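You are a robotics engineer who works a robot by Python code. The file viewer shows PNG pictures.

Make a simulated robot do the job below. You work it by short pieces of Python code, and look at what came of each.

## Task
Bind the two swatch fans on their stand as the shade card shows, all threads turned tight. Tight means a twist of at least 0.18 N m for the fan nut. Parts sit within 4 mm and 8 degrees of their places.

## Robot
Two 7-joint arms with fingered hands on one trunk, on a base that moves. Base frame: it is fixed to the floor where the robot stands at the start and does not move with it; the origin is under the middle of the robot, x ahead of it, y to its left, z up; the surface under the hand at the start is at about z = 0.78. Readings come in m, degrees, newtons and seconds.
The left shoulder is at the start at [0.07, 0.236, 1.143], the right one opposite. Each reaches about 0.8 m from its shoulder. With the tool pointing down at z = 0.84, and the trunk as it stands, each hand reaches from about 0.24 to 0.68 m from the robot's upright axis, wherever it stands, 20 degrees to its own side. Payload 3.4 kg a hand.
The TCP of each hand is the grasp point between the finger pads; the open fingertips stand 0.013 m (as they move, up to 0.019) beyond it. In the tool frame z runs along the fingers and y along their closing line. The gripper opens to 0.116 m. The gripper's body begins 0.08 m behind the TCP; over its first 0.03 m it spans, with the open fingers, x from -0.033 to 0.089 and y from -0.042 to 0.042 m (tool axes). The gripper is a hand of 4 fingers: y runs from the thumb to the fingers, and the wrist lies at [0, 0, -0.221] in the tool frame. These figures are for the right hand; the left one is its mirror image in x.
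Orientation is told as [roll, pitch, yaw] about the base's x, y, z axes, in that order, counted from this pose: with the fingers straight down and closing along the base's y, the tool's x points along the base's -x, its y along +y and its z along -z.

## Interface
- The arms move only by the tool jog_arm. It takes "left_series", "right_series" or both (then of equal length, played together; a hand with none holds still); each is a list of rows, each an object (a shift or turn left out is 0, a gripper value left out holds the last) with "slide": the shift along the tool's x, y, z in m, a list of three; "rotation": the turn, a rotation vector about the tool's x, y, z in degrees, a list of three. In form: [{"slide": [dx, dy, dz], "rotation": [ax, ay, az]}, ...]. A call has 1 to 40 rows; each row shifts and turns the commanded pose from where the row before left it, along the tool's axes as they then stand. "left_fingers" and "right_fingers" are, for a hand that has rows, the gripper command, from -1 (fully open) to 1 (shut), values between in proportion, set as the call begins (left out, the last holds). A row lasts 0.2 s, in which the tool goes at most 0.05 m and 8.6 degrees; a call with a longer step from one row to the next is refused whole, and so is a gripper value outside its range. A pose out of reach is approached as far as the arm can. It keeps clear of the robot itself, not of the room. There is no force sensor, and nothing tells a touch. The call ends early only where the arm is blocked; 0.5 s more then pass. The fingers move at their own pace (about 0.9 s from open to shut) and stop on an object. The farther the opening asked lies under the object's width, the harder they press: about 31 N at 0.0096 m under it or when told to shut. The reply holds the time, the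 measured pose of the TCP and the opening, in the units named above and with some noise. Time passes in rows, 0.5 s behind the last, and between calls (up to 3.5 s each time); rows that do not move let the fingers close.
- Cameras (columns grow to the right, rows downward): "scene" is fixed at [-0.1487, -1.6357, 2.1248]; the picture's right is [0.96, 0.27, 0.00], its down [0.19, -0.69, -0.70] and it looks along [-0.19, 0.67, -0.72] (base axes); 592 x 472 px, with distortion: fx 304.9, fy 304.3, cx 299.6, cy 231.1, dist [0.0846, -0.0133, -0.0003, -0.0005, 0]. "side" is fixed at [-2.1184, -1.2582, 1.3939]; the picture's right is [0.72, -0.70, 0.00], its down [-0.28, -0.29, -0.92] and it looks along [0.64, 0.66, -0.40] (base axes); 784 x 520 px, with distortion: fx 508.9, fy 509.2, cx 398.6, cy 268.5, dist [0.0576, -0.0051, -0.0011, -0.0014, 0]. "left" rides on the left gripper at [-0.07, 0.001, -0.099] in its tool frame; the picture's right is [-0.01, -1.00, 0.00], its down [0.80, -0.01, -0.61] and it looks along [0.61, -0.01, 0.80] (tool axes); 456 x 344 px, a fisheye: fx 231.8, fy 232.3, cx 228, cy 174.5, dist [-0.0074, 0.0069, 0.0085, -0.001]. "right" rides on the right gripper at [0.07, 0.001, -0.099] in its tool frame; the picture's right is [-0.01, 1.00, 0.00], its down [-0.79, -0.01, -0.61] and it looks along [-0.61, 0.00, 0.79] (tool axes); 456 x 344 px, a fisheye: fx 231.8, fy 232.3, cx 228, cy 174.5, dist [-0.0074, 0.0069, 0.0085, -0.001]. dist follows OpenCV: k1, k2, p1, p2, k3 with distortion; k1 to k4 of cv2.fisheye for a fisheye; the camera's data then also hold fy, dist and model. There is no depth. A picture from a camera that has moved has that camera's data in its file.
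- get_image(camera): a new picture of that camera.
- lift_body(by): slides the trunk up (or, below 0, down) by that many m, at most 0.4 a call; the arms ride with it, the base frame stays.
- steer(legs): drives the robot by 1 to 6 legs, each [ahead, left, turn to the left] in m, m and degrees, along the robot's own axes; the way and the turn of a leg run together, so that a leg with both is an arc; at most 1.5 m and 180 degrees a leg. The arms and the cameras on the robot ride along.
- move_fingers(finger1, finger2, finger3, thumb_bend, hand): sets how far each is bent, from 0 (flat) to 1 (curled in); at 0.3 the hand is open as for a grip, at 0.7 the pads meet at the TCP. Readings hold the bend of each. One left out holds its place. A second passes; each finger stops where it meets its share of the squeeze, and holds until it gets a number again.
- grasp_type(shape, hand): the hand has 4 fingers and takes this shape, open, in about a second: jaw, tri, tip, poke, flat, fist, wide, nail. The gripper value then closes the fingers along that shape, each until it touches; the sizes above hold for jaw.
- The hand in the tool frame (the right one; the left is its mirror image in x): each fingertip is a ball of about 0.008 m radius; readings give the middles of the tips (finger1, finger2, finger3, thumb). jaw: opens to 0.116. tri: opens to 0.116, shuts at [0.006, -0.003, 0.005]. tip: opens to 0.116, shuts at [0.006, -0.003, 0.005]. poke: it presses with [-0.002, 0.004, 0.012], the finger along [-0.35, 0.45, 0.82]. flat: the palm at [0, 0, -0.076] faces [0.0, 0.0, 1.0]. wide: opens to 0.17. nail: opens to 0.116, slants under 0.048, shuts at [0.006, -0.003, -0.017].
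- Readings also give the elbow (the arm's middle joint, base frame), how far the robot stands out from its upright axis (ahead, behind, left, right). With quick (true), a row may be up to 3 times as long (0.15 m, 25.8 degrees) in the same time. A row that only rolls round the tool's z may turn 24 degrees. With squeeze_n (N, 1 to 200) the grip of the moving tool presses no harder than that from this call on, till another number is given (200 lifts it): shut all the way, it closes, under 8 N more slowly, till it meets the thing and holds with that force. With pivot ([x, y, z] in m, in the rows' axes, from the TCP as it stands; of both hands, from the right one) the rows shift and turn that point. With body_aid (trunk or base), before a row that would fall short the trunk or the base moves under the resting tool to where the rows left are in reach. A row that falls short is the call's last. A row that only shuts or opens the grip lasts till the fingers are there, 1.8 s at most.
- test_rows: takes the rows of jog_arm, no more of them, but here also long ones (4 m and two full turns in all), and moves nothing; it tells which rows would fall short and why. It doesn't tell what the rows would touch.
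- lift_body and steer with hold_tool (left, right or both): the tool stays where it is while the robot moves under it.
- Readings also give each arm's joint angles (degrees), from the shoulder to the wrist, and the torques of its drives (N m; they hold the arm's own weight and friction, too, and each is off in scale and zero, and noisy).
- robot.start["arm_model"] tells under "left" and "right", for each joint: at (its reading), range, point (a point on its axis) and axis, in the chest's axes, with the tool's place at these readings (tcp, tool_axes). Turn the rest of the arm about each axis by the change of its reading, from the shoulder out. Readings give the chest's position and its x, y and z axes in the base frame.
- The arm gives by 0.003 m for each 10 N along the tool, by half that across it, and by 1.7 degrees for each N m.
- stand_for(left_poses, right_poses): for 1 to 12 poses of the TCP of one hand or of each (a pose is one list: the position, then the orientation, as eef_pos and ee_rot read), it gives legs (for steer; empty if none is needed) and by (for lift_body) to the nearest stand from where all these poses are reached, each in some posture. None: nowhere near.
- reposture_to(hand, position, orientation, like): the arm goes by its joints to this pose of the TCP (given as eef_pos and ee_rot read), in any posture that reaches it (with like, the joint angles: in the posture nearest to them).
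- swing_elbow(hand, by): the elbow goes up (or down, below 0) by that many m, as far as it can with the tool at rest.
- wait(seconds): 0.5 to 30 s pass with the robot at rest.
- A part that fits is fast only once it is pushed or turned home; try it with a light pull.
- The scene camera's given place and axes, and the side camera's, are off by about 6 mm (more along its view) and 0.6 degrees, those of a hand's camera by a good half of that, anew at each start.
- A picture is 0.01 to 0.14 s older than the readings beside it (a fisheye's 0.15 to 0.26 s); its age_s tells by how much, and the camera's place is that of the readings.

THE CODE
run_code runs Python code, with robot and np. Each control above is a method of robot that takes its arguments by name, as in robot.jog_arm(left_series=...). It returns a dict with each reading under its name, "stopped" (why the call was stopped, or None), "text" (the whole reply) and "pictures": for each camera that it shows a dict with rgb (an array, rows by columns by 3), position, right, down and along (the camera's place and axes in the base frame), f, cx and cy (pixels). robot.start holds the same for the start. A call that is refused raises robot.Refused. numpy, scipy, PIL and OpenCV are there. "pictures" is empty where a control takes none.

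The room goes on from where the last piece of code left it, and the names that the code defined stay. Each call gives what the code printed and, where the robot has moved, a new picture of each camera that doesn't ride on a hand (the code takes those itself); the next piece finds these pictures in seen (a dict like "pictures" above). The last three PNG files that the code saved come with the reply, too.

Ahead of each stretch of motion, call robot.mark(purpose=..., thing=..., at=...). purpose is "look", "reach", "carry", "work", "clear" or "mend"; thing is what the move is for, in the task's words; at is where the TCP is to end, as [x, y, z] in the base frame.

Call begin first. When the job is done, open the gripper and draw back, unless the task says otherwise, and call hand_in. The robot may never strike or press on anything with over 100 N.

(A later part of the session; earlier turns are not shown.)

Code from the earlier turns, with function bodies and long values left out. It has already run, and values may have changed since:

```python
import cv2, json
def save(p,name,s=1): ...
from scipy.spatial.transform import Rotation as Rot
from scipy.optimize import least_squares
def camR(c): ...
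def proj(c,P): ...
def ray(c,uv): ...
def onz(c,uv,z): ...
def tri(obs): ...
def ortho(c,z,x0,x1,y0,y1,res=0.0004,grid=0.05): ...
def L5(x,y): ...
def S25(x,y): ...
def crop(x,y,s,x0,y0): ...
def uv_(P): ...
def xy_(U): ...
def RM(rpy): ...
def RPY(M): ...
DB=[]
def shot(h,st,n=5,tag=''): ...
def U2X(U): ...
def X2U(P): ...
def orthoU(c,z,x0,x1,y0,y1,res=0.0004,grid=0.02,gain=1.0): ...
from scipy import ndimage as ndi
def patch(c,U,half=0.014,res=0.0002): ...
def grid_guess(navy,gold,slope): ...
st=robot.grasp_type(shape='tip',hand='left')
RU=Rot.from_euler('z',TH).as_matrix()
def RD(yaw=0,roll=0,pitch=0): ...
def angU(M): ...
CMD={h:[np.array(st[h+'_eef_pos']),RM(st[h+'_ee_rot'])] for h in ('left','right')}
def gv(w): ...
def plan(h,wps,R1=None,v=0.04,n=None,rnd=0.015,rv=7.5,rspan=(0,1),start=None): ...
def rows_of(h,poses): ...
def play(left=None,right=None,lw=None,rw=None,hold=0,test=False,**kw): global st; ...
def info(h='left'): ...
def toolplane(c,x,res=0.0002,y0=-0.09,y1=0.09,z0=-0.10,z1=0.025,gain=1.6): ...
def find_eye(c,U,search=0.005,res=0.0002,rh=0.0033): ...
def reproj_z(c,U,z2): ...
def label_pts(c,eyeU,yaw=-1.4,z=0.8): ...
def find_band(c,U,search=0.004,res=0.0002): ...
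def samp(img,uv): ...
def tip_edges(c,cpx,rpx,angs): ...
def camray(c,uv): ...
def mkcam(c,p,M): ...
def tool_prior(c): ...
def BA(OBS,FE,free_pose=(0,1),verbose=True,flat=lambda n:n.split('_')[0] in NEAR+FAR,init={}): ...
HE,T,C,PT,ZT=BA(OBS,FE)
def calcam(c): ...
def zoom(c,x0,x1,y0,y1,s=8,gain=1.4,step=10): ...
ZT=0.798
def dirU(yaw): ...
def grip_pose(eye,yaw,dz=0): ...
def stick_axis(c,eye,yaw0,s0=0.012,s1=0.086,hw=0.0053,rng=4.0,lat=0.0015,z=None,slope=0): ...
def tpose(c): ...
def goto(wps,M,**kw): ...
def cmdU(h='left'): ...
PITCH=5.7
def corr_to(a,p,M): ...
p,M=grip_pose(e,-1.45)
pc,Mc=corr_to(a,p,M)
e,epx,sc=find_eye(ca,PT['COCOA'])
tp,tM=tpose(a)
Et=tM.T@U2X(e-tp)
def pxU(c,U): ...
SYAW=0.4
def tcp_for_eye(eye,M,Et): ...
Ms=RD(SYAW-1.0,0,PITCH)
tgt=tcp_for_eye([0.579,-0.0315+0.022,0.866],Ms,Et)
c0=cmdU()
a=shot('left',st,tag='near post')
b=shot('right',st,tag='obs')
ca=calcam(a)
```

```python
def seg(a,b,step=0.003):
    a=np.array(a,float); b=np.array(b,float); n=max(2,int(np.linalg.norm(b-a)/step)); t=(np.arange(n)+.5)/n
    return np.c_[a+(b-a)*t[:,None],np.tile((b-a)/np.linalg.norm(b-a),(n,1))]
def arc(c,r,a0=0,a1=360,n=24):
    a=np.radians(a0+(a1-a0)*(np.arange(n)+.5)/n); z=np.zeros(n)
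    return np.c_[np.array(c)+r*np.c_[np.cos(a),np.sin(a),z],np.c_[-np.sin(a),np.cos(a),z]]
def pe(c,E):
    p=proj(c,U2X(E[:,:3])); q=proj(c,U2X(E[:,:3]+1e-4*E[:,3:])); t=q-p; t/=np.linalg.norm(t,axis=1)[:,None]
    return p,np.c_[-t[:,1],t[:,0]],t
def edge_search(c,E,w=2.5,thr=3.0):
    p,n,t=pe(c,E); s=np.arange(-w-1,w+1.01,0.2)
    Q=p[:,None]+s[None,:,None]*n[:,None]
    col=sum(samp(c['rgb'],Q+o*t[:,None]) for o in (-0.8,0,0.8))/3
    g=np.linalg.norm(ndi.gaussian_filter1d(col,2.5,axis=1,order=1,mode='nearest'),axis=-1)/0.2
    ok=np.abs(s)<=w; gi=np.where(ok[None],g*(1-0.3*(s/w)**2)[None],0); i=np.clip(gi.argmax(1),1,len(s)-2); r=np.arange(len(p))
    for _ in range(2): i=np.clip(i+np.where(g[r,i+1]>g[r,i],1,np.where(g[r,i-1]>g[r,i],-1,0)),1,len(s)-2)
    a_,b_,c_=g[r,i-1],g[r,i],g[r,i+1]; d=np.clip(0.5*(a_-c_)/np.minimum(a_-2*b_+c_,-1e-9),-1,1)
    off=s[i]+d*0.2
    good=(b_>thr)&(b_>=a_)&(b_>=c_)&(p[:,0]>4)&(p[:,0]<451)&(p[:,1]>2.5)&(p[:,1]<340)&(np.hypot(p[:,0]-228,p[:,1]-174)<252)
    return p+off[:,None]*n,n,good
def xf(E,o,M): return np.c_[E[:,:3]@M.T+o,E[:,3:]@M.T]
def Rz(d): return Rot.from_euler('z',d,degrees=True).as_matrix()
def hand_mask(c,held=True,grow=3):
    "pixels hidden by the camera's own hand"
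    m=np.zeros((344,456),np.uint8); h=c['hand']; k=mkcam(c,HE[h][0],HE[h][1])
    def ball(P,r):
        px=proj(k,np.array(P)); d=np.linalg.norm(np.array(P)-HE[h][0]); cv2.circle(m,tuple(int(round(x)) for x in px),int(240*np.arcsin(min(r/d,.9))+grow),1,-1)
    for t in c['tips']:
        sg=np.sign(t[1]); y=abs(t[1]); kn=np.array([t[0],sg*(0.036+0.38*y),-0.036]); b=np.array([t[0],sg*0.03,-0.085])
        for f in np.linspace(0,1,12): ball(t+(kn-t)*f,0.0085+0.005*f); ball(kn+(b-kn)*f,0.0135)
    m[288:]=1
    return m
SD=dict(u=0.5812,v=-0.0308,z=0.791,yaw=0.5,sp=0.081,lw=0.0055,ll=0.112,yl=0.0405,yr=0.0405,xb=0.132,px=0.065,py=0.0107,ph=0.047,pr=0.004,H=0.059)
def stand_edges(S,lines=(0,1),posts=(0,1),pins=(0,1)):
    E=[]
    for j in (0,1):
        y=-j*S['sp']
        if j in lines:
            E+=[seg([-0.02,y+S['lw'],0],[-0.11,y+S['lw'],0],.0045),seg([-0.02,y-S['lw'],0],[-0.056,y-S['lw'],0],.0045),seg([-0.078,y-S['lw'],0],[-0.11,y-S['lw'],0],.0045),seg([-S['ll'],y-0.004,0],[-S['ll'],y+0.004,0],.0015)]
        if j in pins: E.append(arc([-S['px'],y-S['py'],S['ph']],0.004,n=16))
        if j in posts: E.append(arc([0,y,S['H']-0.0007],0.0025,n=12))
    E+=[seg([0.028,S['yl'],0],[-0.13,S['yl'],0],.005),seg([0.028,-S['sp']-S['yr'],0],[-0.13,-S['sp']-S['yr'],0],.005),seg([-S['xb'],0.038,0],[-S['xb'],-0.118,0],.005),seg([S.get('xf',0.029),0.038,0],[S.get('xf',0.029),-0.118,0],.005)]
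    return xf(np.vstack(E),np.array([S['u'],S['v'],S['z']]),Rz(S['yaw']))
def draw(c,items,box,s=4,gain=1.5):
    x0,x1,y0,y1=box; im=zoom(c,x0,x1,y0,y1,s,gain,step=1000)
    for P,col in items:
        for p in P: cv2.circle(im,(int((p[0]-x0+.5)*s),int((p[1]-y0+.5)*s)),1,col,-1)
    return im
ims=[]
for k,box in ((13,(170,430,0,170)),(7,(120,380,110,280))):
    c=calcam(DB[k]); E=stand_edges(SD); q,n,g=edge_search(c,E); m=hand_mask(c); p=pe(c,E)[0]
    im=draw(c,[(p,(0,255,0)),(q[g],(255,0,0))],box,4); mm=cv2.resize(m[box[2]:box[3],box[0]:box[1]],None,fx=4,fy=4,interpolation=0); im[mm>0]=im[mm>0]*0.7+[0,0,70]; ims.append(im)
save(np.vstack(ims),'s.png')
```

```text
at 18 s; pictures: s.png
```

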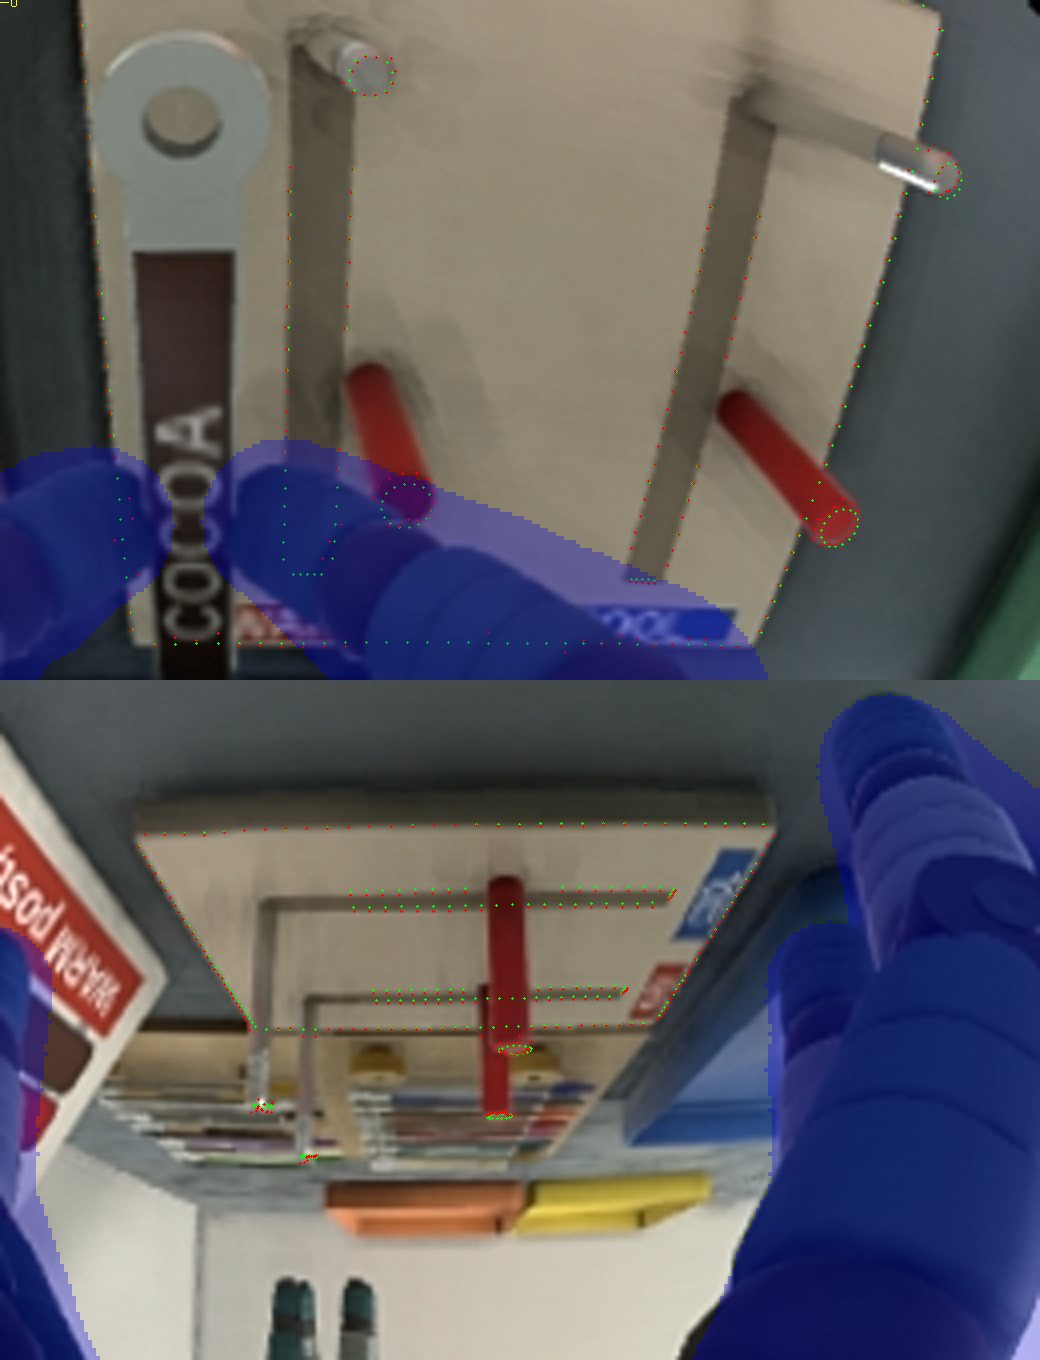

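```python
def cyl_sil(c,base,r,z0,z1,step=0.004):
    d=X2U(c['position'])-base; d[2]=0; L_=np.linalg.norm(d); d/=L_; n=np.array([-d[1],d[0],0]); k=r/L_
    return np.vstack([seg(base+r*(k*d+sg*np.sqrt(1-k*k)*n)+[0,0,z0],base+r*(k*d+sg*np.sqrt(1-k*k)*n)+[0,0,z1],step) for sg in (1,-1)])
def spt(S,p): return np.array([S['u'],S['v'],S['z']])+Rz(S['yaw'])@np.array(p,float)
def stand_all(S,c,lines=(0,1),posts=(0,1),pins=(0,1),z0=(0.004,0.004)):
    E=[stand_edges(S,lines,posts,pins)]
    for j in pins: E.append(cyl_sil(c,spt(S,[-S['px'],-j*S['sp']-S['py'],0]),0.004,z0[j],z0[j]+0.04*(1-z0[j]/0.05)))
    for j in posts:
        if np.linalg.norm((X2U(c['position'])-spt(S,[0,-j*S['sp'],0]))[:2])>0.04: E.append(cyl_sil(c,spt(S,[0,-j*S['sp'],0]),0.0025,z0[j],0.056))
    return np.vstack(E)
def pert(c,d):
    "camera moved by d[:3] and turned by d[3:] about its TCP"
    Rm=Rot.from_rotvec(d[3:6]).as_matrix(); o=c['tcp']
    return mkcam(c,o+Rm@(c['position']-o)+d[:3],Rm@camR(c))
def vis(c,p,m):
    i=np.clip(np.round(p[:,1]).astype(int),0,343); j=np.clip(np.round(p[:,0]).astype(int),0,455); return m[i,j]==0
def held_mask(c,m):
    m=m.copy(); cv2.fillPoly(m,[np.array([[188,0],[242,0],[242,48],[233,52],[232,220],[204,220],[197,52],[188,48]])],1); return m
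views=[4,5,6,13,7]; base={k:(C[k] if k in (4,5,6) else calcam(DB[k])) for k in views}
eyes13={n:find_eye(base[13],PT[n],0.003)[1] for n in ('NAVY','SLATE','CORAL','CHERRY')}
keys=['u','v','z','yaw','sp','ll','yl','yr','xb','px','py','ph','H','xf']; SD['xf']=0.029
x=np.r_[[SD[k] for k in keys],np.zeros(6*len(views))]; nk=len(keys)
def unp(x):
    S=dict(SD); S.update(zip(keys,x[:nk])); return S,{k:pert(base[k],x[nk+6*i:nk+6*i+6]) for i,k in enumerate(views)}
for it in range(3):
    S,CC=unp(x); M_={}
    for k in views:
        E=stand_all(S,CC[k]); q,n,g=edge_search(CC[k],E,w=2.5 if it==0 else 1.5); m=hand_mask(CC[k]); m=held_mask(CC[k],m) if k==13 else m
        M_[k]=(q,n,g&vis(CC[k],q,m))
    def res(x):
        S,CC=unp(x); r=[]
        for i,k in enumerate(views):
            q,n,g=M_[k]; p=proj(CC[k],U2X(stand_all(S,base[k])[:,:3])); r.append((((p-q)*n).sum(1)/0.3)[g])
            r.append(x[nk+6*i:nk+6*i+6]/([.0002]*3+[.0005]*3 if k in (4,5,6) else [.0007]*3+[.0015]*3 if k==13 else [.002]*3+[.005]*3))
        for n_,px in eyes13.items(): r.append((proj(CC[13],U2X(PT[n_]))-px)/0.15)
        return np.concatenate(r)
    s=least_squares(res,x,loss='cauchy',f_scale=1.5,x_scale=np.r_[[.001,.001,.001,.1],np.full(len(x)-4,.001)]); x=s.x
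S,CC=unp(x); print({k:round(float(v),4) for k,v in S.items()}); print(x[nk:].reshape(-1,6)*[1e3,1e3,1e3,57.3,57.3,57.3]); print(np.median(abs(res(x)))*0.3)
SD=S; CR=CC[7]
# held stick model: origin at the top of the eye, x forward
def stick_edges(D,cover=False):
    E=[arc([0,0,0],D['rh'],n=20),arc([0,0,0],D['ro'],-125,125,n=26)]
    if not cover: E+=[seg([-D['ls'],-0.0035,0],[-D['ls'],0.0035,0],.001)]
    E+=[seg([-0.016,sg*D['hw'],0],[-0.041,sg*D['hw'],0],.0015) for sg in (1,-1)]
    return np.vstack(E)
ST=dict(rh=0.0034,ro=0.008,ls=0.0133,hw=0.005)
def fit_stick(c,e0,ang0,D=ST,cover=False,free_dims=False,fixz=None,pivot=None,its=4):
    x=np.r_[e0,ang0,[D[k] for k in ('rh','ro','ls','hw')]]
    def model(x):
        return xf(stick_edges(dict(zip(('rh','ro','ls','hw'),x[6:])),cover),x[:3],Rot.from_euler('xyz',x[3:6],degrees=True).as_matrix())
    x0=x.copy()
    for it in range(its):
        q,n,g=edge_search(c,model(x),w=3 if it<its-2 else 1.5,thr=1.5)
        def res(x):
            p=proj(c,U2X(model(x)[:,:3])); r=[(((p-q)*n).sum(1)/0.25)[g],(x[6:]-x0[6:])/(0.002 if free_dims else 1e-5),[(x[3]-x0[3])/0.5]]
            if fixz is not None: r.append([(x[2]-fixz)/2e-5,(x[4]-x0[4])/0.02])
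            if pivot is not None:
                Mx=Rot.from_euler('xyz',x[3:6],degrees=True).as_matrix(); r.append([((Mx.T@(pivot[0]-x[:3]))[2]-pivot[1])/0.0004])
            return np.concatenate(r)
        x=least_squares(res,x,loss='cauchy',f_scale=2,x_scale=[.001]*3+[1]*3+[.001]*4).x
    return x,np.median(abs(res(x)[:g.sum()]))*0.25,g.sum(),(pe(c,model(x))[0],q[g])
for k in (10,11,12):
    c=calcam(DB[k]); e,_,_=find_eye(c,PT['COCOA']); xs,rm,ng,_=fit_stick(c,e,[0,0,-1.4],free_dims=True,fixz=ZT); print(k,xs[:3],xs[3:6],xs[6:]*1000,rm,ng)
```

```text
{'u': 0.5792, 'v': -0.0313, 'z': 0.7921, 'yaw': 0.515, 'sp': 0.0804, 'lw': 0.0055, 'll': 0.1122, 'yl': 0.0403, 'yr': 0.04, 'xb': 0.1321, 'px': 0.0651, 'py': 0.011, 'ph': 0.0454, 'pr': 0.004, 'H': 0.0589, 'xf': 0.0274}
[[-0.1254 -0.2158  1.1488 -0.0076  0.0034  0.0016]
 [ 0.1814 -0.0347 -0.0269  0.0207 -0.0094  0.0039]
 [-0.8062  0.0589 -0.006   0.0004 -0.0056 -0.0049]
 [-2.1487  0.4321 -0.3701 -0.2232  0.1141 -0.1283]
 [-1.6938  3.1654 -0.3148 -0.1655 -0.067   0.2313]]
0.24549522354905662
10 [0.5747 0.2711 0.798 ] [ 0.0599  0.0002 -1.5473] [ 3.3267  8.0614 13.2695  4.6647] 0.10722695094403567 82
11 [0.5754 0.2716 0.798 ] [ 0.0234 -0.0001 -1.5938] [ 3.3774  8.0082 13.056   4.6725] 0.0920351334366138 85
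12 [0.5754 0.2724 0.798 ] [ 0.0782  0.0003 -1.2406] [ 3.3717  8.0424 13.1287  5.6851] 0.08958783138273714 85
at 18 s; pictures: none, as the robot has not moved
```

```python
ST=dict(rh=0.00336,ro=0.00804,ls=0.01315,hw=0.0055)
def stick_edges(D,cover=False):
    E=[arc([0,0,0],D['rh'],n=24),arc([0,0,0],D['ro'],-125,125,n=32)]
    if not cover: E+=[seg([-D['ls'],-0.0035,0],[-D['ls'],0.0035,0],.001)]
    return np.vstack(E)
def pinch_of(c,cam):
    "middle of the two front tips, in table axes, for camera pose cam"
    Mt=camR(cam)@HE['left'][1].T; pt=cam['position']-Mt@HE['left'][0]
    f=(c['tips'][0]+c['tips'][3])/2; return X2U(pt+Mt@np.array([-0.019,f[1]*0.5,0.004])),X2U(pt),Mt
def fit_held(c,cam,d0=0.050,up0=0.0,depth=0.0028,cover=False,yaw0=None,w0=3.5,holes=True):
    "stick pose from its eye; the stick passes through the front pinch"
    pn,pt,Mt=pinch_of(c,cam); yaw0=angU(Mt)[2] if yaw0 is None else yaw0
    def pose(x):
        M=Rot.from_euler('xyz',[0,-x[1],x[2]],degrees=True).as_matrix(); return pn+M@np.array([x[0],0,depth]),M
    E0=stick_edges(ST,cover); E0=E0 if holes else E0[24:]
    x=np.array([d0,up0,yaw0])
    for it in range(6):
        q,n,g=edge_search(cam,xf(E0,*pose(x)),w=w0 if it<4 else 1.5,thr=1.5)
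        res=lambda x:(((proj(cam,U2X(xf(E0,*pose(x))[:,:3]))-q)*n).sum(1)/0.25)[g]
        x=least_squares(res,x,loss='cauchy',f_scale=3 if it<4 else 1.5,x_scale=[.001,1,1]).x
    e,M=pose(x)
    return dict(eye=e,d=x[0],up=x[1],yaw=x[2],med=np.median(abs(res(x)))*0.25,n=int(g.sum()),Et=Mt.T@U2X(e-pt),tcp=pt,Mt=Mt,pts=(pe(cam,xf(E0,e,M))[0],q[g]))
def show(h): print('eye',h['eye'],'d %.1f up %.1f yaw %.2f med %.2f n %d'%(h['d']*1e3,h['up'],h['yaw'],h['med'],h['n']),'Et',h['Et']*1000)
show(fit_held(DB[12],calcam(DB[12]),0.049)); h=fit_held(DB[13],CC[13],0.049,8); show(h)
# post top directly
c=CC[13]; P=spt(SD,[0,0,SD['H']-0.0007]); x=P[:2].copy()
for it in range(3):
    q,n,g=edge_search(c,arc([*x,P[2]],0.0025,120,400,n=20),w=1.5)
    x=least_squares(lambda x:((proj(c,U2X(arc([*x,P[2]],0.0025,120,400,n=20)[:,:3]))-q)*n).sum(1)[g],x,loss='cauchy',f_scale=.4,x_scale=.001).x
print(P,x)
# side view check
b=DB[14]; items=[(proj(CR,U2X(np.array([h['eye']+Rot.from_euler('y',-h['up'],degrees=True).apply([s,0,z]) for s in np.arange(-0.09,0.009,0.004) for z in (0,-0.005)]))),(0,255,0))]
E=stand_all(SD,c)
save(np.vstack([draw(b,items,(170,290,220,255),8),draw(DB[13],[(h['pts'][0],(0,255,0)),(h['pts'][1],(255,0,0)),(pe(c,E)[0],(0,255,255))],(180,300,0,70),8)]),'s.png')
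```

```text
eye [0.5754 0.2724 0.7977] d 49.4 up -2.1 yaw -1.69 med 0.10 n 63 Et [-68.0984   0.0044  -1.939 ]
eye [ 0.577  -0.0116  0.8762] d 50.8 up 10.5 yaw -1.49 med 0.39 n 63 Et [-66.996   -0.7939 -12.8396]
[ 0.5792 -0.0313  0.8503] [ 0.5792 -0.0314]
at 18 s; pictures: s.png
```

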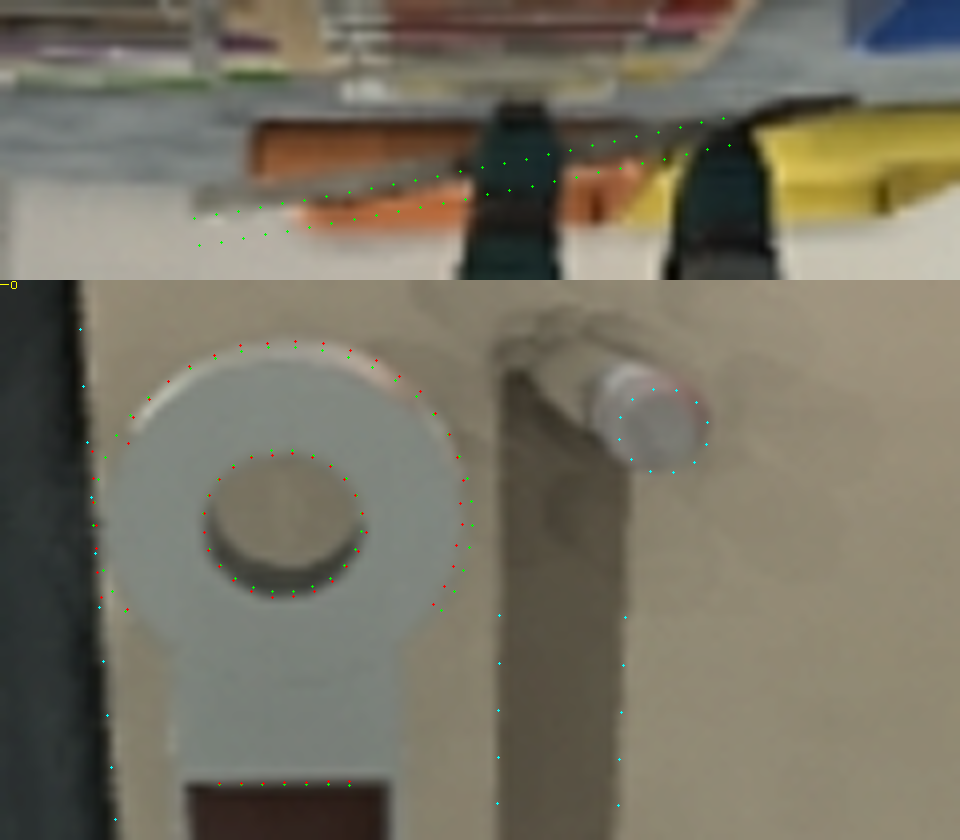

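```python
pn,pt,Mt=pinch_of(DB[13],CC[13])
px=proj(CC[13],U2X(h['eye'])); e=X2U(onz(CC[13],px,0.8725)); print(e,(e-pn)*1000)
Et=Mt.T@U2X(e-pt); print(Et)
def post(j): return spt(SD,[0,-j*SD['sp'],SD['H']])
Ms=RD(SD['yaw']-1.0+0.8,0,13.4)
ptgt=tcp_for_eye(post(0)+[0,0,0.011],Ms,Et)
pc=cmdU()+(ptgt-pt); Mc=Ms@Mt.T@CMD['left'][1]; print((pc-cmdU())*1000)
goto([pc+[0,0.004,0.003],pc],Mc,n=6,rspan=(0,0.7),hold=3); info(); print(st['left_fingertips'])
a=shot('left',st,tag='over post'); b=shot('right',st,tag='obs')
def fit_cam(c,cam,S,held=True,lines=(0,1),posts=(0,1),pins=(0,1),z0=(0.004,0.004),sp=0.0012,sr=0.0015,extra=None):
    m=hand_mask(cam); m=held_mask(cam,m) if held else m
    if extra is not None: m=m|extra
    E=stand_all(S,cam,lines,posts,pins,z0); x=np.zeros(6)
    for it in range(4):
        q,n,g=edge_search(pert(cam,x),E,w=[4,3,2,1.5][it]); g&=vis(cam,q,m)
        res=lambda x:np.r_[(((proj(pert(cam,x),U2X(E[:,:3]))-q)*n).sum(1)/0.35)[g],x/([sp]*3+[sr]*3)]
        x=least_squares(res,x,loss='cauchy',f_scale=[4,3,2,1.5][it],x_scale=.001).x
    k=pert(cam,x); return k,x,np.median(abs(res(x)[:-6]))*0.35,(pe(k,E)[0],q[g])
ca,dx,med,pts=fit_cam(a,calcam(a),SD,posts=(1,)); print(X2U(dx[:3])*1000,np.degrees(dx[3:]),med,len(pts[1]))
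h=fit_held(a,ca,0.0494,0); show(h); print(post(0))
pp=proj(ca,U2X(arc(post(0)-[0,0,0.0007],0.0025,n=16)[:,:3]))
def side_items(h): return [(proj(CR,U2X(np.array([h['eye']+Rot.from_euler('yz',[-h['up'],h['yaw']],degrees=True).apply([s,-0.0055,z]) for s in np.arange(-0.09,0.009,0.007) for z in (0,-0.005)]))),(0,255,0))]
save(np.vstack([draw(b,side_items(h),(170,290,200,255),8)[::-1],draw(a,[(h['pts'][0],(0,255,0)),(pp,(255,0,255)),(pts[0],(0,255,255))],(160,280,0,70),8)]),'s.png')
save(draw(a,[(pts[0],(0,255,255)),(pts[1],(255,0,0))],(100,420,0,240),3),'l.png')
```

```text
[ 0.5765 -0.0114  0.8725] [48.9224 -1.0994  8.2832]
[-0.0669 -0.0006 -0.0091]
[  2.9874 -21.1516  -1.4205]
t 19.4 left U [ 0.5146 -0.031   0.8677] ang [ 0.6 13.2  0.3] err mm [ 0.6 -1.1 -1.4] w 0.0077 bend [0.68, 0.71, 0.71, 0.67]
[[-0.0189, 0.0114, 0.0041], [0.0191, 0.0052, 0.0035], [0.0192, -0.0074, 0.0029], [-0.0196, -0.0118, 0.004]]
[-1.9586  0.4481  0.2819] [-0.197  -0.0737 -0.0024] 0.1904390767624763 153
eye [ 0.5792 -0.0302  0.8615] d 49.3 up -1.8 yaw -0.23 med 0.28 n 60 Et [-66.7476  -0.5176  -8.4238]
[ 0.5792 -0.0313  0.851 ]
at 19 s; pictures: scene, side, s.png, l.png
```

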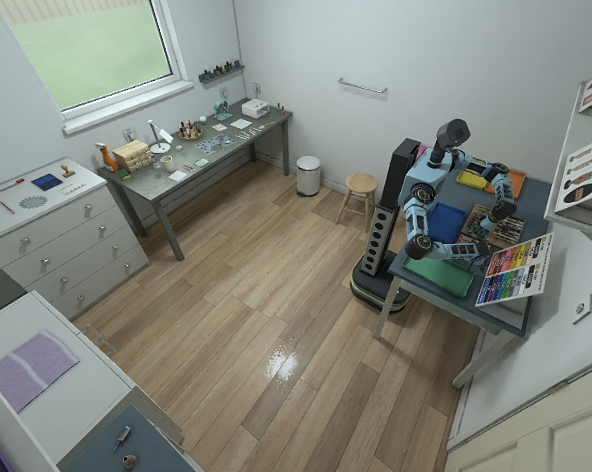

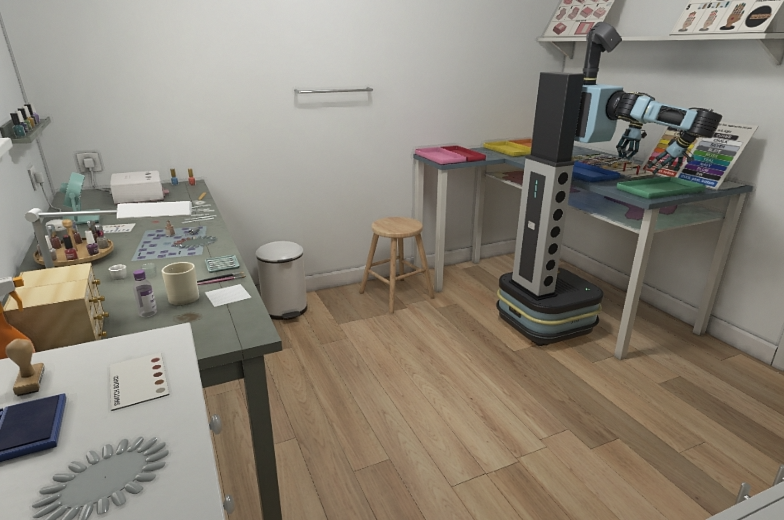

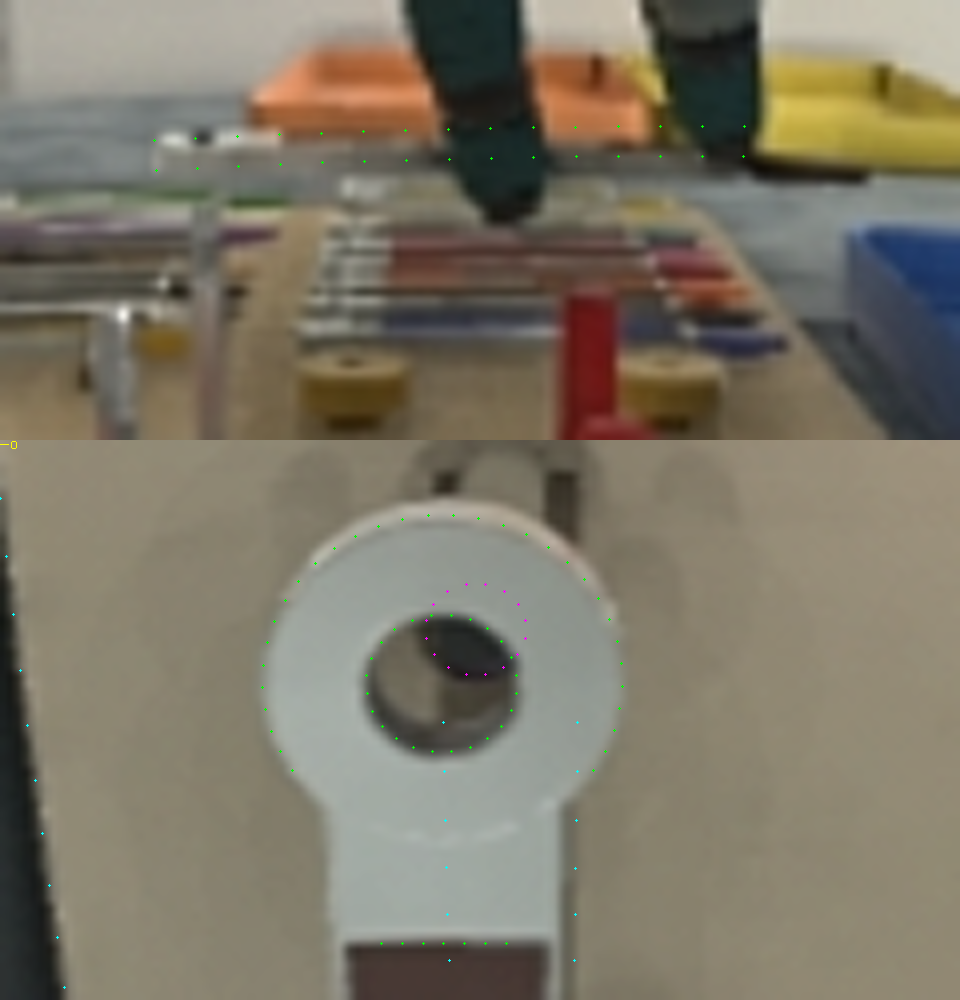

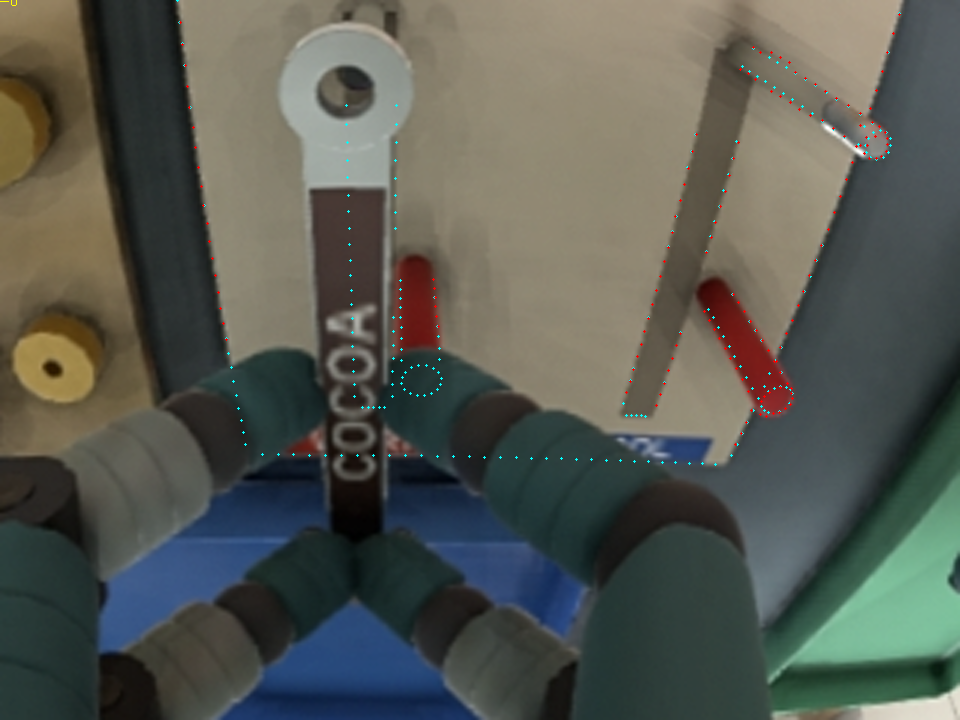

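```python
def move_eye(h,eye,dyaw=0,dpitch=0):
    "command that takes the held eye to 'eye' and turns the hand about it"
    Rm=RU@Rot.from_euler('yz',[dpitch,dyaw],degrees=True).as_matrix()@RU.T
    return cmdU()+(tcp_for_eye(eye,Rm@h['Mt'],h['Et'])-h['tcp']),Rm@CMD['left'][1]
P=post(0); pc,Mc=move_eye(h,[P[0],P[1],h['eye'][2]])
goto([pc-[0,0,0.002],pc-[0,0,0.022]],Mc,n=7,rnd=0.001,hold=2); info(); print(st['left_fingertips'])
def look_stand(j,tag,h0=None,cover=False,lines=None,z0=(0.004,0.004),sv='s.png'):
    global a,b,ca
    a=shot('left',st,tag=tag); b=shot('right',st,tag='obs')
    ca,dx,med,pts=fit_cam(a,calcam(a),SD,posts=(1-j,),lines=(0,1) if lines is None else lines,z0=z0); print('cam',(X2U(dx[:3])*1000).round(1),np.degrees(dx[3:]).round(2),'med %.2f'%med,len(pts[1]))
    h=fit_held(a,ca,0.0494 if h0 is None else h0['d'],0,cover=cover); show(h); print('eye-post mm',((h['eye']-post(j))*1000).round(1))
    pp=proj(ca,U2X(arc(post(j)-[0,0,0.0007],0.0025,n=16)[:,:3]))
    y=int(side_items(h)[0][0][:,1].mean())
    save(np.vstack([draw(b,side_items(h),(170,300,y-25,y+15),6)[::-1],draw(a,[(h['pts'][0],(0,255,0)),(pp,(255,0,255)),(pts[0],(0,255,255))],(150,280,0,70),6)]),sv)
    return h
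h=look_stand(0,'threaded',h)
```

```text
t 21.3 left U [ 0.5139 -0.0315  0.8469] ang [ 0.6 13.2  0.3] err mm [-0.1 -0.5 -0.2] w 0.0077 bend [0.68, 0.71, 0.71, 0.67]
[[-0.0189, 0.0114, 0.0041], [0.0191, 0.0052, 0.0035], [0.0192, -0.0074, 0.0029], [-0.0196, -0.0118, 0.004]]
cam [-2.   0.4  0.1] [-0.4  -0.09  0.09] med 0.23 143
eye [ 0.5802 -0.0313  0.8419] d 50.3 up 0.3 yaw -0.42 med 0.57 n 61 Et [-67.2494  -0.724  -10.3038]
eye-post mm [ 1.  -0.  -9.1]
at 21 s; pictures: scene, side, s.png
```

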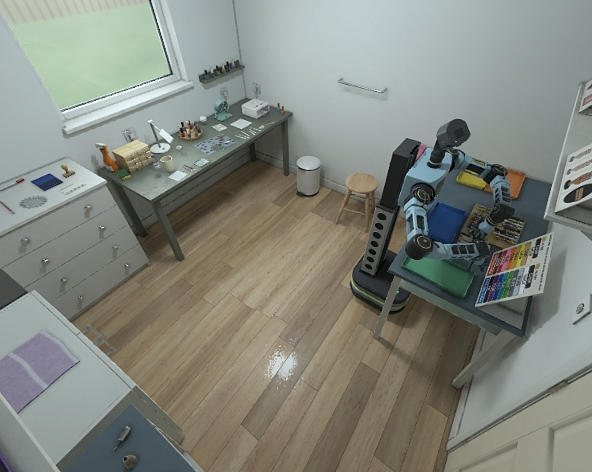

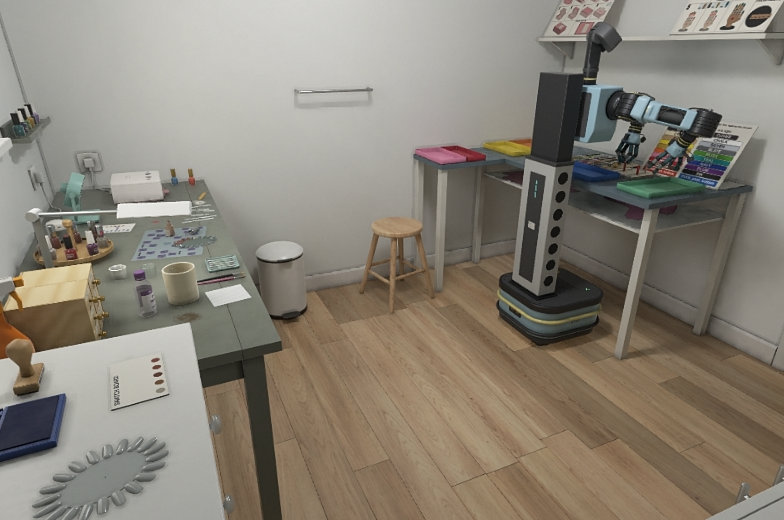

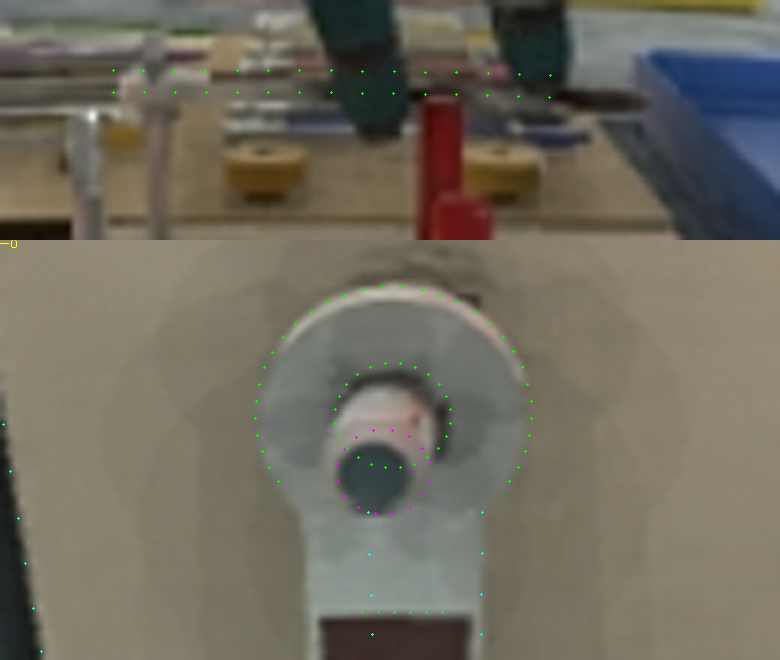

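```python
def about_post(j,dyaw,dz):
    P=post(j); c=cmdU(); q=P+Rz(dyaw)@(c-P); q[2]=c[2]+dz
    return q,Rz(dyaw)@CMD['left'][1]
pn,pt,Mt=pinch_of(a,ca); print(pn)
pc,Mc=about_post(0,1.2,0.8018-pn[2]); pc[1]+=0.0002
goto([pc],Mc,n=7,hold=1); info(); print(st['left_fingertips'],st['left_joint torques'])
a=shot('left',st,tag='down'); b=shot('right',st,tag='obs'); i1=zoom(b,170,300,165,235,6)[::-1]; i2=zoom(a,150,280,0,140,4)
robot.mark(purpose='clear',thing='COCOA swatch',at=list(map(float,U2X(cmdU()+[0,0,0.05]))))
play([],lw=0.017,hold=1); info(); print(st['left_fingertips'])
a=shot('left',st,tag='released'); b=shot('right',st,tag='obs')
save(np.vstack([i1,zoom(b,170,300,165,235,6)[::-1]]),'r.png'); save(np.hstack([i2,zoom(a,150,280,0,140,4)]),'l.png')
```

```text
[ 0.53   -0.031   0.8389]
t 23.6 left U [ 0.5126 -0.0335  0.8118] ang [ 0.6 13.2  1.4] err mm [-1.4 -1.4  1.8] w 0.0075 bend [0.68, 0.71, 0.72, 0.67]
[[-0.0189, 0.0114, 0.0041], [0.0189, 0.0059, 0.0023], [0.0187, -0.0061, 0.0022], [-0.0188, -0.0104, 0.0036]] [7.42, -1.07, 5.44, -0.59, -0.17, -0.55, 0.05]
t 25.1 left U [ 0.5128 -0.0337  0.8113] ang [ 0.7 13.4  1.5] err mm [-1.2 -1.5  1.3] w 0.0183 bend [0.65, 0.69, 0.69, 0.64]
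[[-0.0192, 0.0158, 0.0035], [0.0192, 0.0105, 0.0025], [0.019, -0.0099, 0.0009], [-0.0176, -0.015, 0.0029]]
at 25 s; pictures: scene, side, r.png, l.png
```

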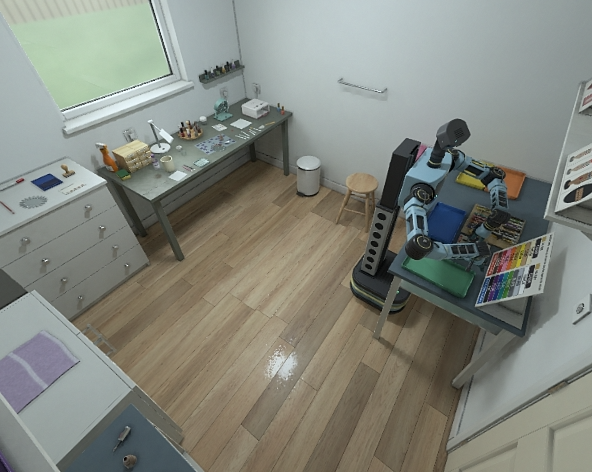

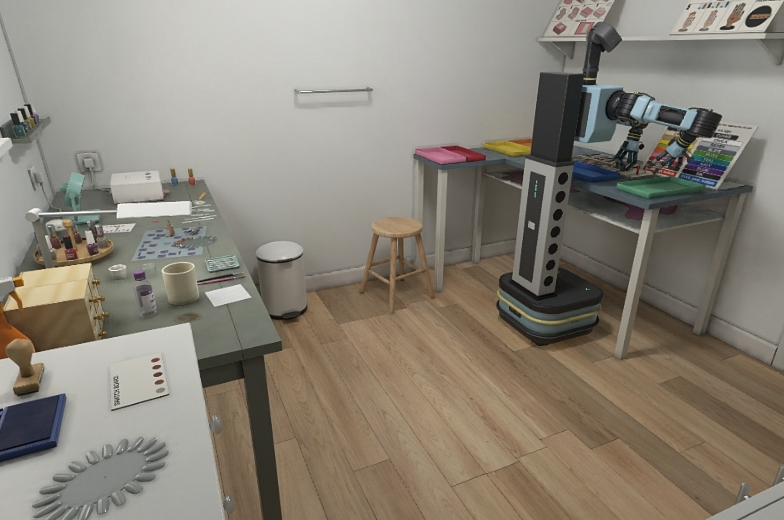

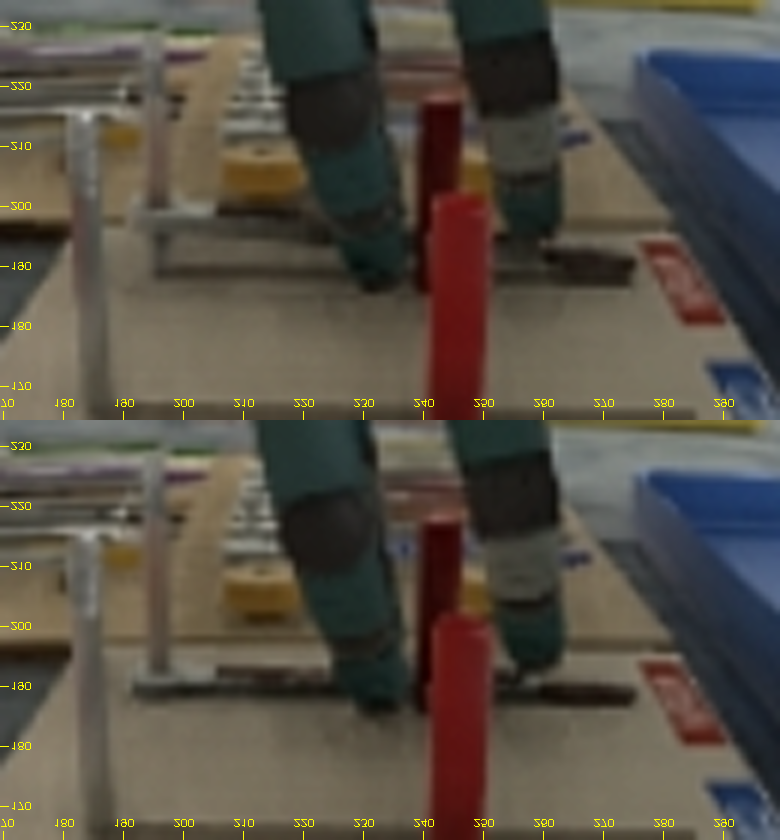

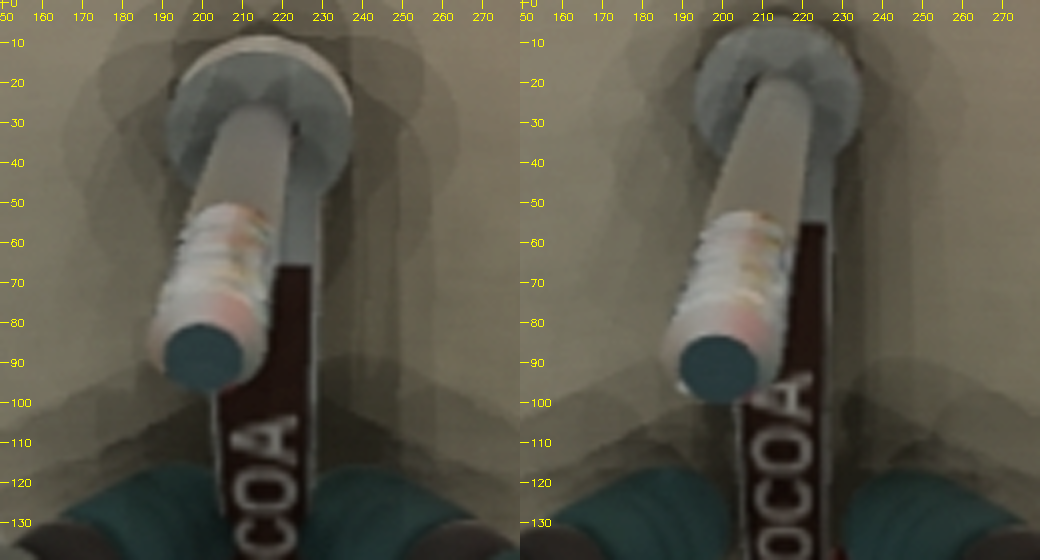

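```python
PITCH=18.0; FRONT=np.array([-0.019,0,0.004]); DP=0.0495; DEPTH=0.0024
PT['COVER1']=PT['MOSS']+[0.0007,0.029,0]; PT['COVER2']=(PT['PLUM']+PT['SAND'])/2
def grip_pose(eye,yaw,dz=0):
    M=RD(yaw,0,PITCH); f=np.array([eye[0],eye[1],ZT-DEPTH+dz])-DP*dirU(yaw)
    return f-X2U(M@FRONT),M
BIAS={'rack':np.array([-0.0015,0.0,0.0]),'stand':np.array([-0.002,-0.0005,0.0])}
RB={'rack':np.eye(3),'stand':np.eye(3)}
HOV=0.015
def to_rack(name,up=True):
    p,M=grip_pose(PT[name],-1.4); p=p-BIAS['rack']; c0=cmdU()
    robot.mark(purpose='reach',thing=name.rstrip('12')+' swatch',at=list(map(float,U2X(p))))
    zc=0.874
    if up:
        pl=plan('left',[[c0[0],c0[1],zc+0.004],[p[0],p[1]-0.015,zc-0.004],p+[0,0,HOV]] if c0[1]>-0.06 else [[c0[0],c0[1],zc+0.008],[c0[0],0.0,zc+0.004],[p[0],p[1]-0.015,zc-0.01],p+[0,0,HOV]],RB['rack'].T@M,rnd=0.018,rspan=(0.35,0.95),v=0.045)
        k=next(i for i,(q,_) in enumerate(pl) if q[2]>c0[2]+0.012)+1
        play(pl,hold=2,lw=None)
    return p
def fingers(): return [[round(x*1000,1) for x in t[1:]] for t in st['left_fingertips']]
c0=cmdU(); p,M=grip_pose(PT['CHERRY'],-1.4); p=p-BIAS['rack']
robot.mark(purpose='reach',thing='CHERRY swatch',at=list(map(float,U2X(p))))
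goto([[c0[0],c0[1],0.876],[p[0],p[1]-0.02,0.868],p+[0,0,HOV]],M,rnd=0.018,rspan=(0.35,0.95),v=0.045,hold=2); info(); print(fingers())
a=shot('left',st,tag='hover CHERRY'); b=shot('right',st,tag='obs')
save(a,'l.png',2); save(zoom(b,170,300,165,235,6)[::-1],'r.png')
```

```text
t 28.6 left U [0.5069 0.1869 0.8206] ang [ 0.3 18.  -1.4] err mm [-0.3  0.3  0.3] w 0.0181 bend [0.64, 0.65, 0.64, 0.64]
[[15.3, 5.0], [16.4, 4.3], [-17.4, 5.5], [-16.7, 4.3]]
at 29 s; pictures: scene, side, l.png, r.png
```

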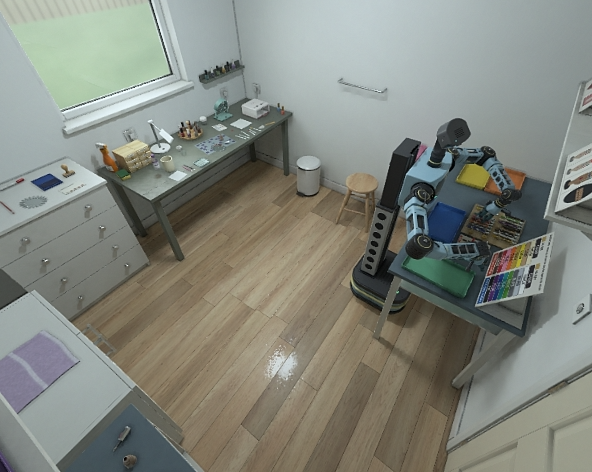

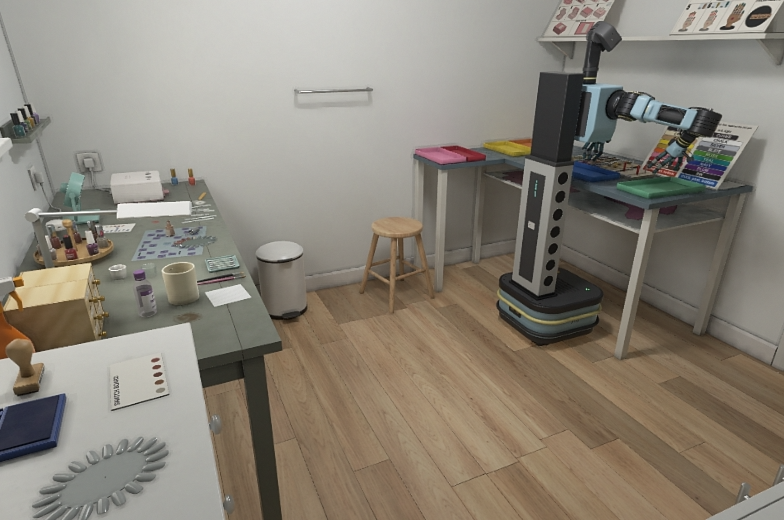

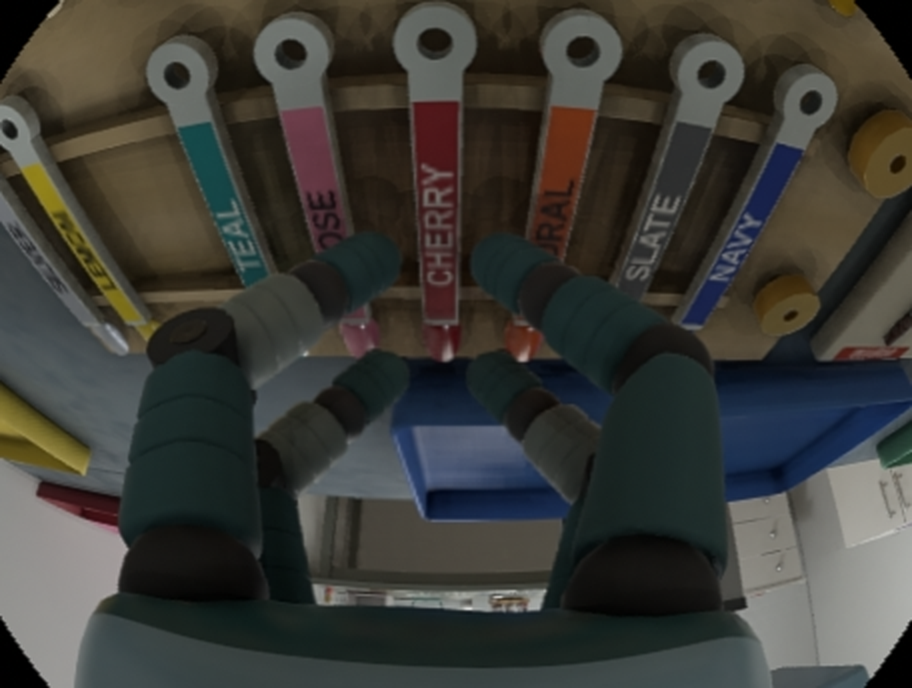

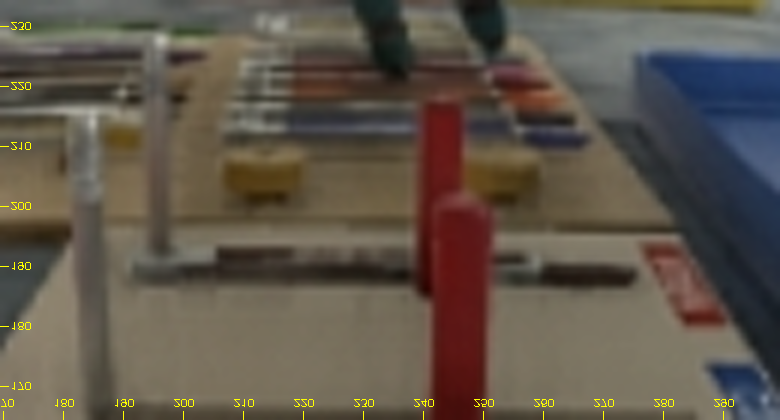

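```python
def rackcam(a):
    "calibrated camera; height averaged with the commanded one"
    c=calcam(a); tp,_=tpose(a); dz=(cmdU()[2]+BIAS['rack'][2]-tp[2])*0.4
    return pert(c,np.array([0,0,dz,0,0,0])),tp+[0,0,dz]
def meas_rack(a,name,srch=0.005):
    c,tp=rackcam(a); cover='COVER' in name
    e=PT[name].copy(); e[2]=ZT
    if not cover: e,_,sc=find_eye(c,e,srch)
    xs,rm,ng,pts=fit_stick(c,e,[0,0,-1.4],D=ST,cover=cover,fixz=ZT,its=6 if cover else 4); e=xs[:3]
    yaw,lat,_=stick_axis(c,e,-1.4,s1=0.058,lat=0.0007)
    return c,tp,e,yaw,rm,pts
def pick_down(name,a,sv='l.png'):
    global hg
    c,tp,e,yaw,rm,pts=meas_rack(a,name)
    print(name,'eye off mm',((e-PT[name])[:2]*1000).round(1),'yaw %.1f fit %.2f'%(yaw,rm))
    assert rm<0.35 and np.linalg.norm((e-PT[name])[:2])<0.005 and abs(yaw+1.4)<3.5
    p,M=grip_pose(e,yaw); tM=tpose(a)[1]; pc=cmdU()+(p-tp); Mc=M@tM.T@CMD['left'][1]
    Mc=Rot.from_matrix([Mc,Rz(yaw+1.4)@CMD['left'][1]]).mean().as_matrix()
    print('corr',((pc-cmdU())*1000).round(1))
    goto([pc+[0,0,0.012],pc],Mc,n=5,rspan=(0,0.4),rnd=0.003,lw=0.0125)
    play([],lw=0.0,hold=0,squeeze_n=12); print('w',st['left_gripper_width'],fingers())
    g=shot('left',st,tag='grip '+name); c,tp=rackcam(g)
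    xs,rm,ng,pts=fit_stick(c,X2U(onz(c,(215,30),ZT)),[0,0,yaw],D=ST,cover='COVER' in name,fixz=ZT,its=7); pn,pt,Mt=pinch_of(g,c)
    dv=xs[:3]-pn; hg=dict(d=np.hypot(dv[0],dv[1]),depth=dv[2],Et=Mt.T@U2X(xs[:3]-pt),yaw=np.degrees(np.arctan2(dv[1],dv[0])),hyaw=angU(Mt)[2],name=name)
    print('d %.1f depth %.1f yaw %.1f (hand %.1f) fit %.2f'%(hg['d']*1e3,hg['depth']*1e3,hg['yaw'],hg['hyaw'],rm),(hg['Et']*1e3).round(1))
    if sv: save(draw(g,[(pts[0],(0,255,0))],(90,350,0,230),3),sv)
pick_down('CHERRY',a)
```

```text
CHERRY eye off mm [ 0.7 -1.1] yaw -1.6 fit 0.11
corr [ -0.1  -0.7 -15.1]
w 0.0039 [[13.0, 4.3], [8.5, 5.7], [-5.5, 5.5], [-12.2, 5.0]]
d 49.2 depth 0.6 yaw -0.3 (hand -1.4) fit 0.16 [-65.7   1.3 -11.6]
at 31 s; pictures: scene, side, l.png
```

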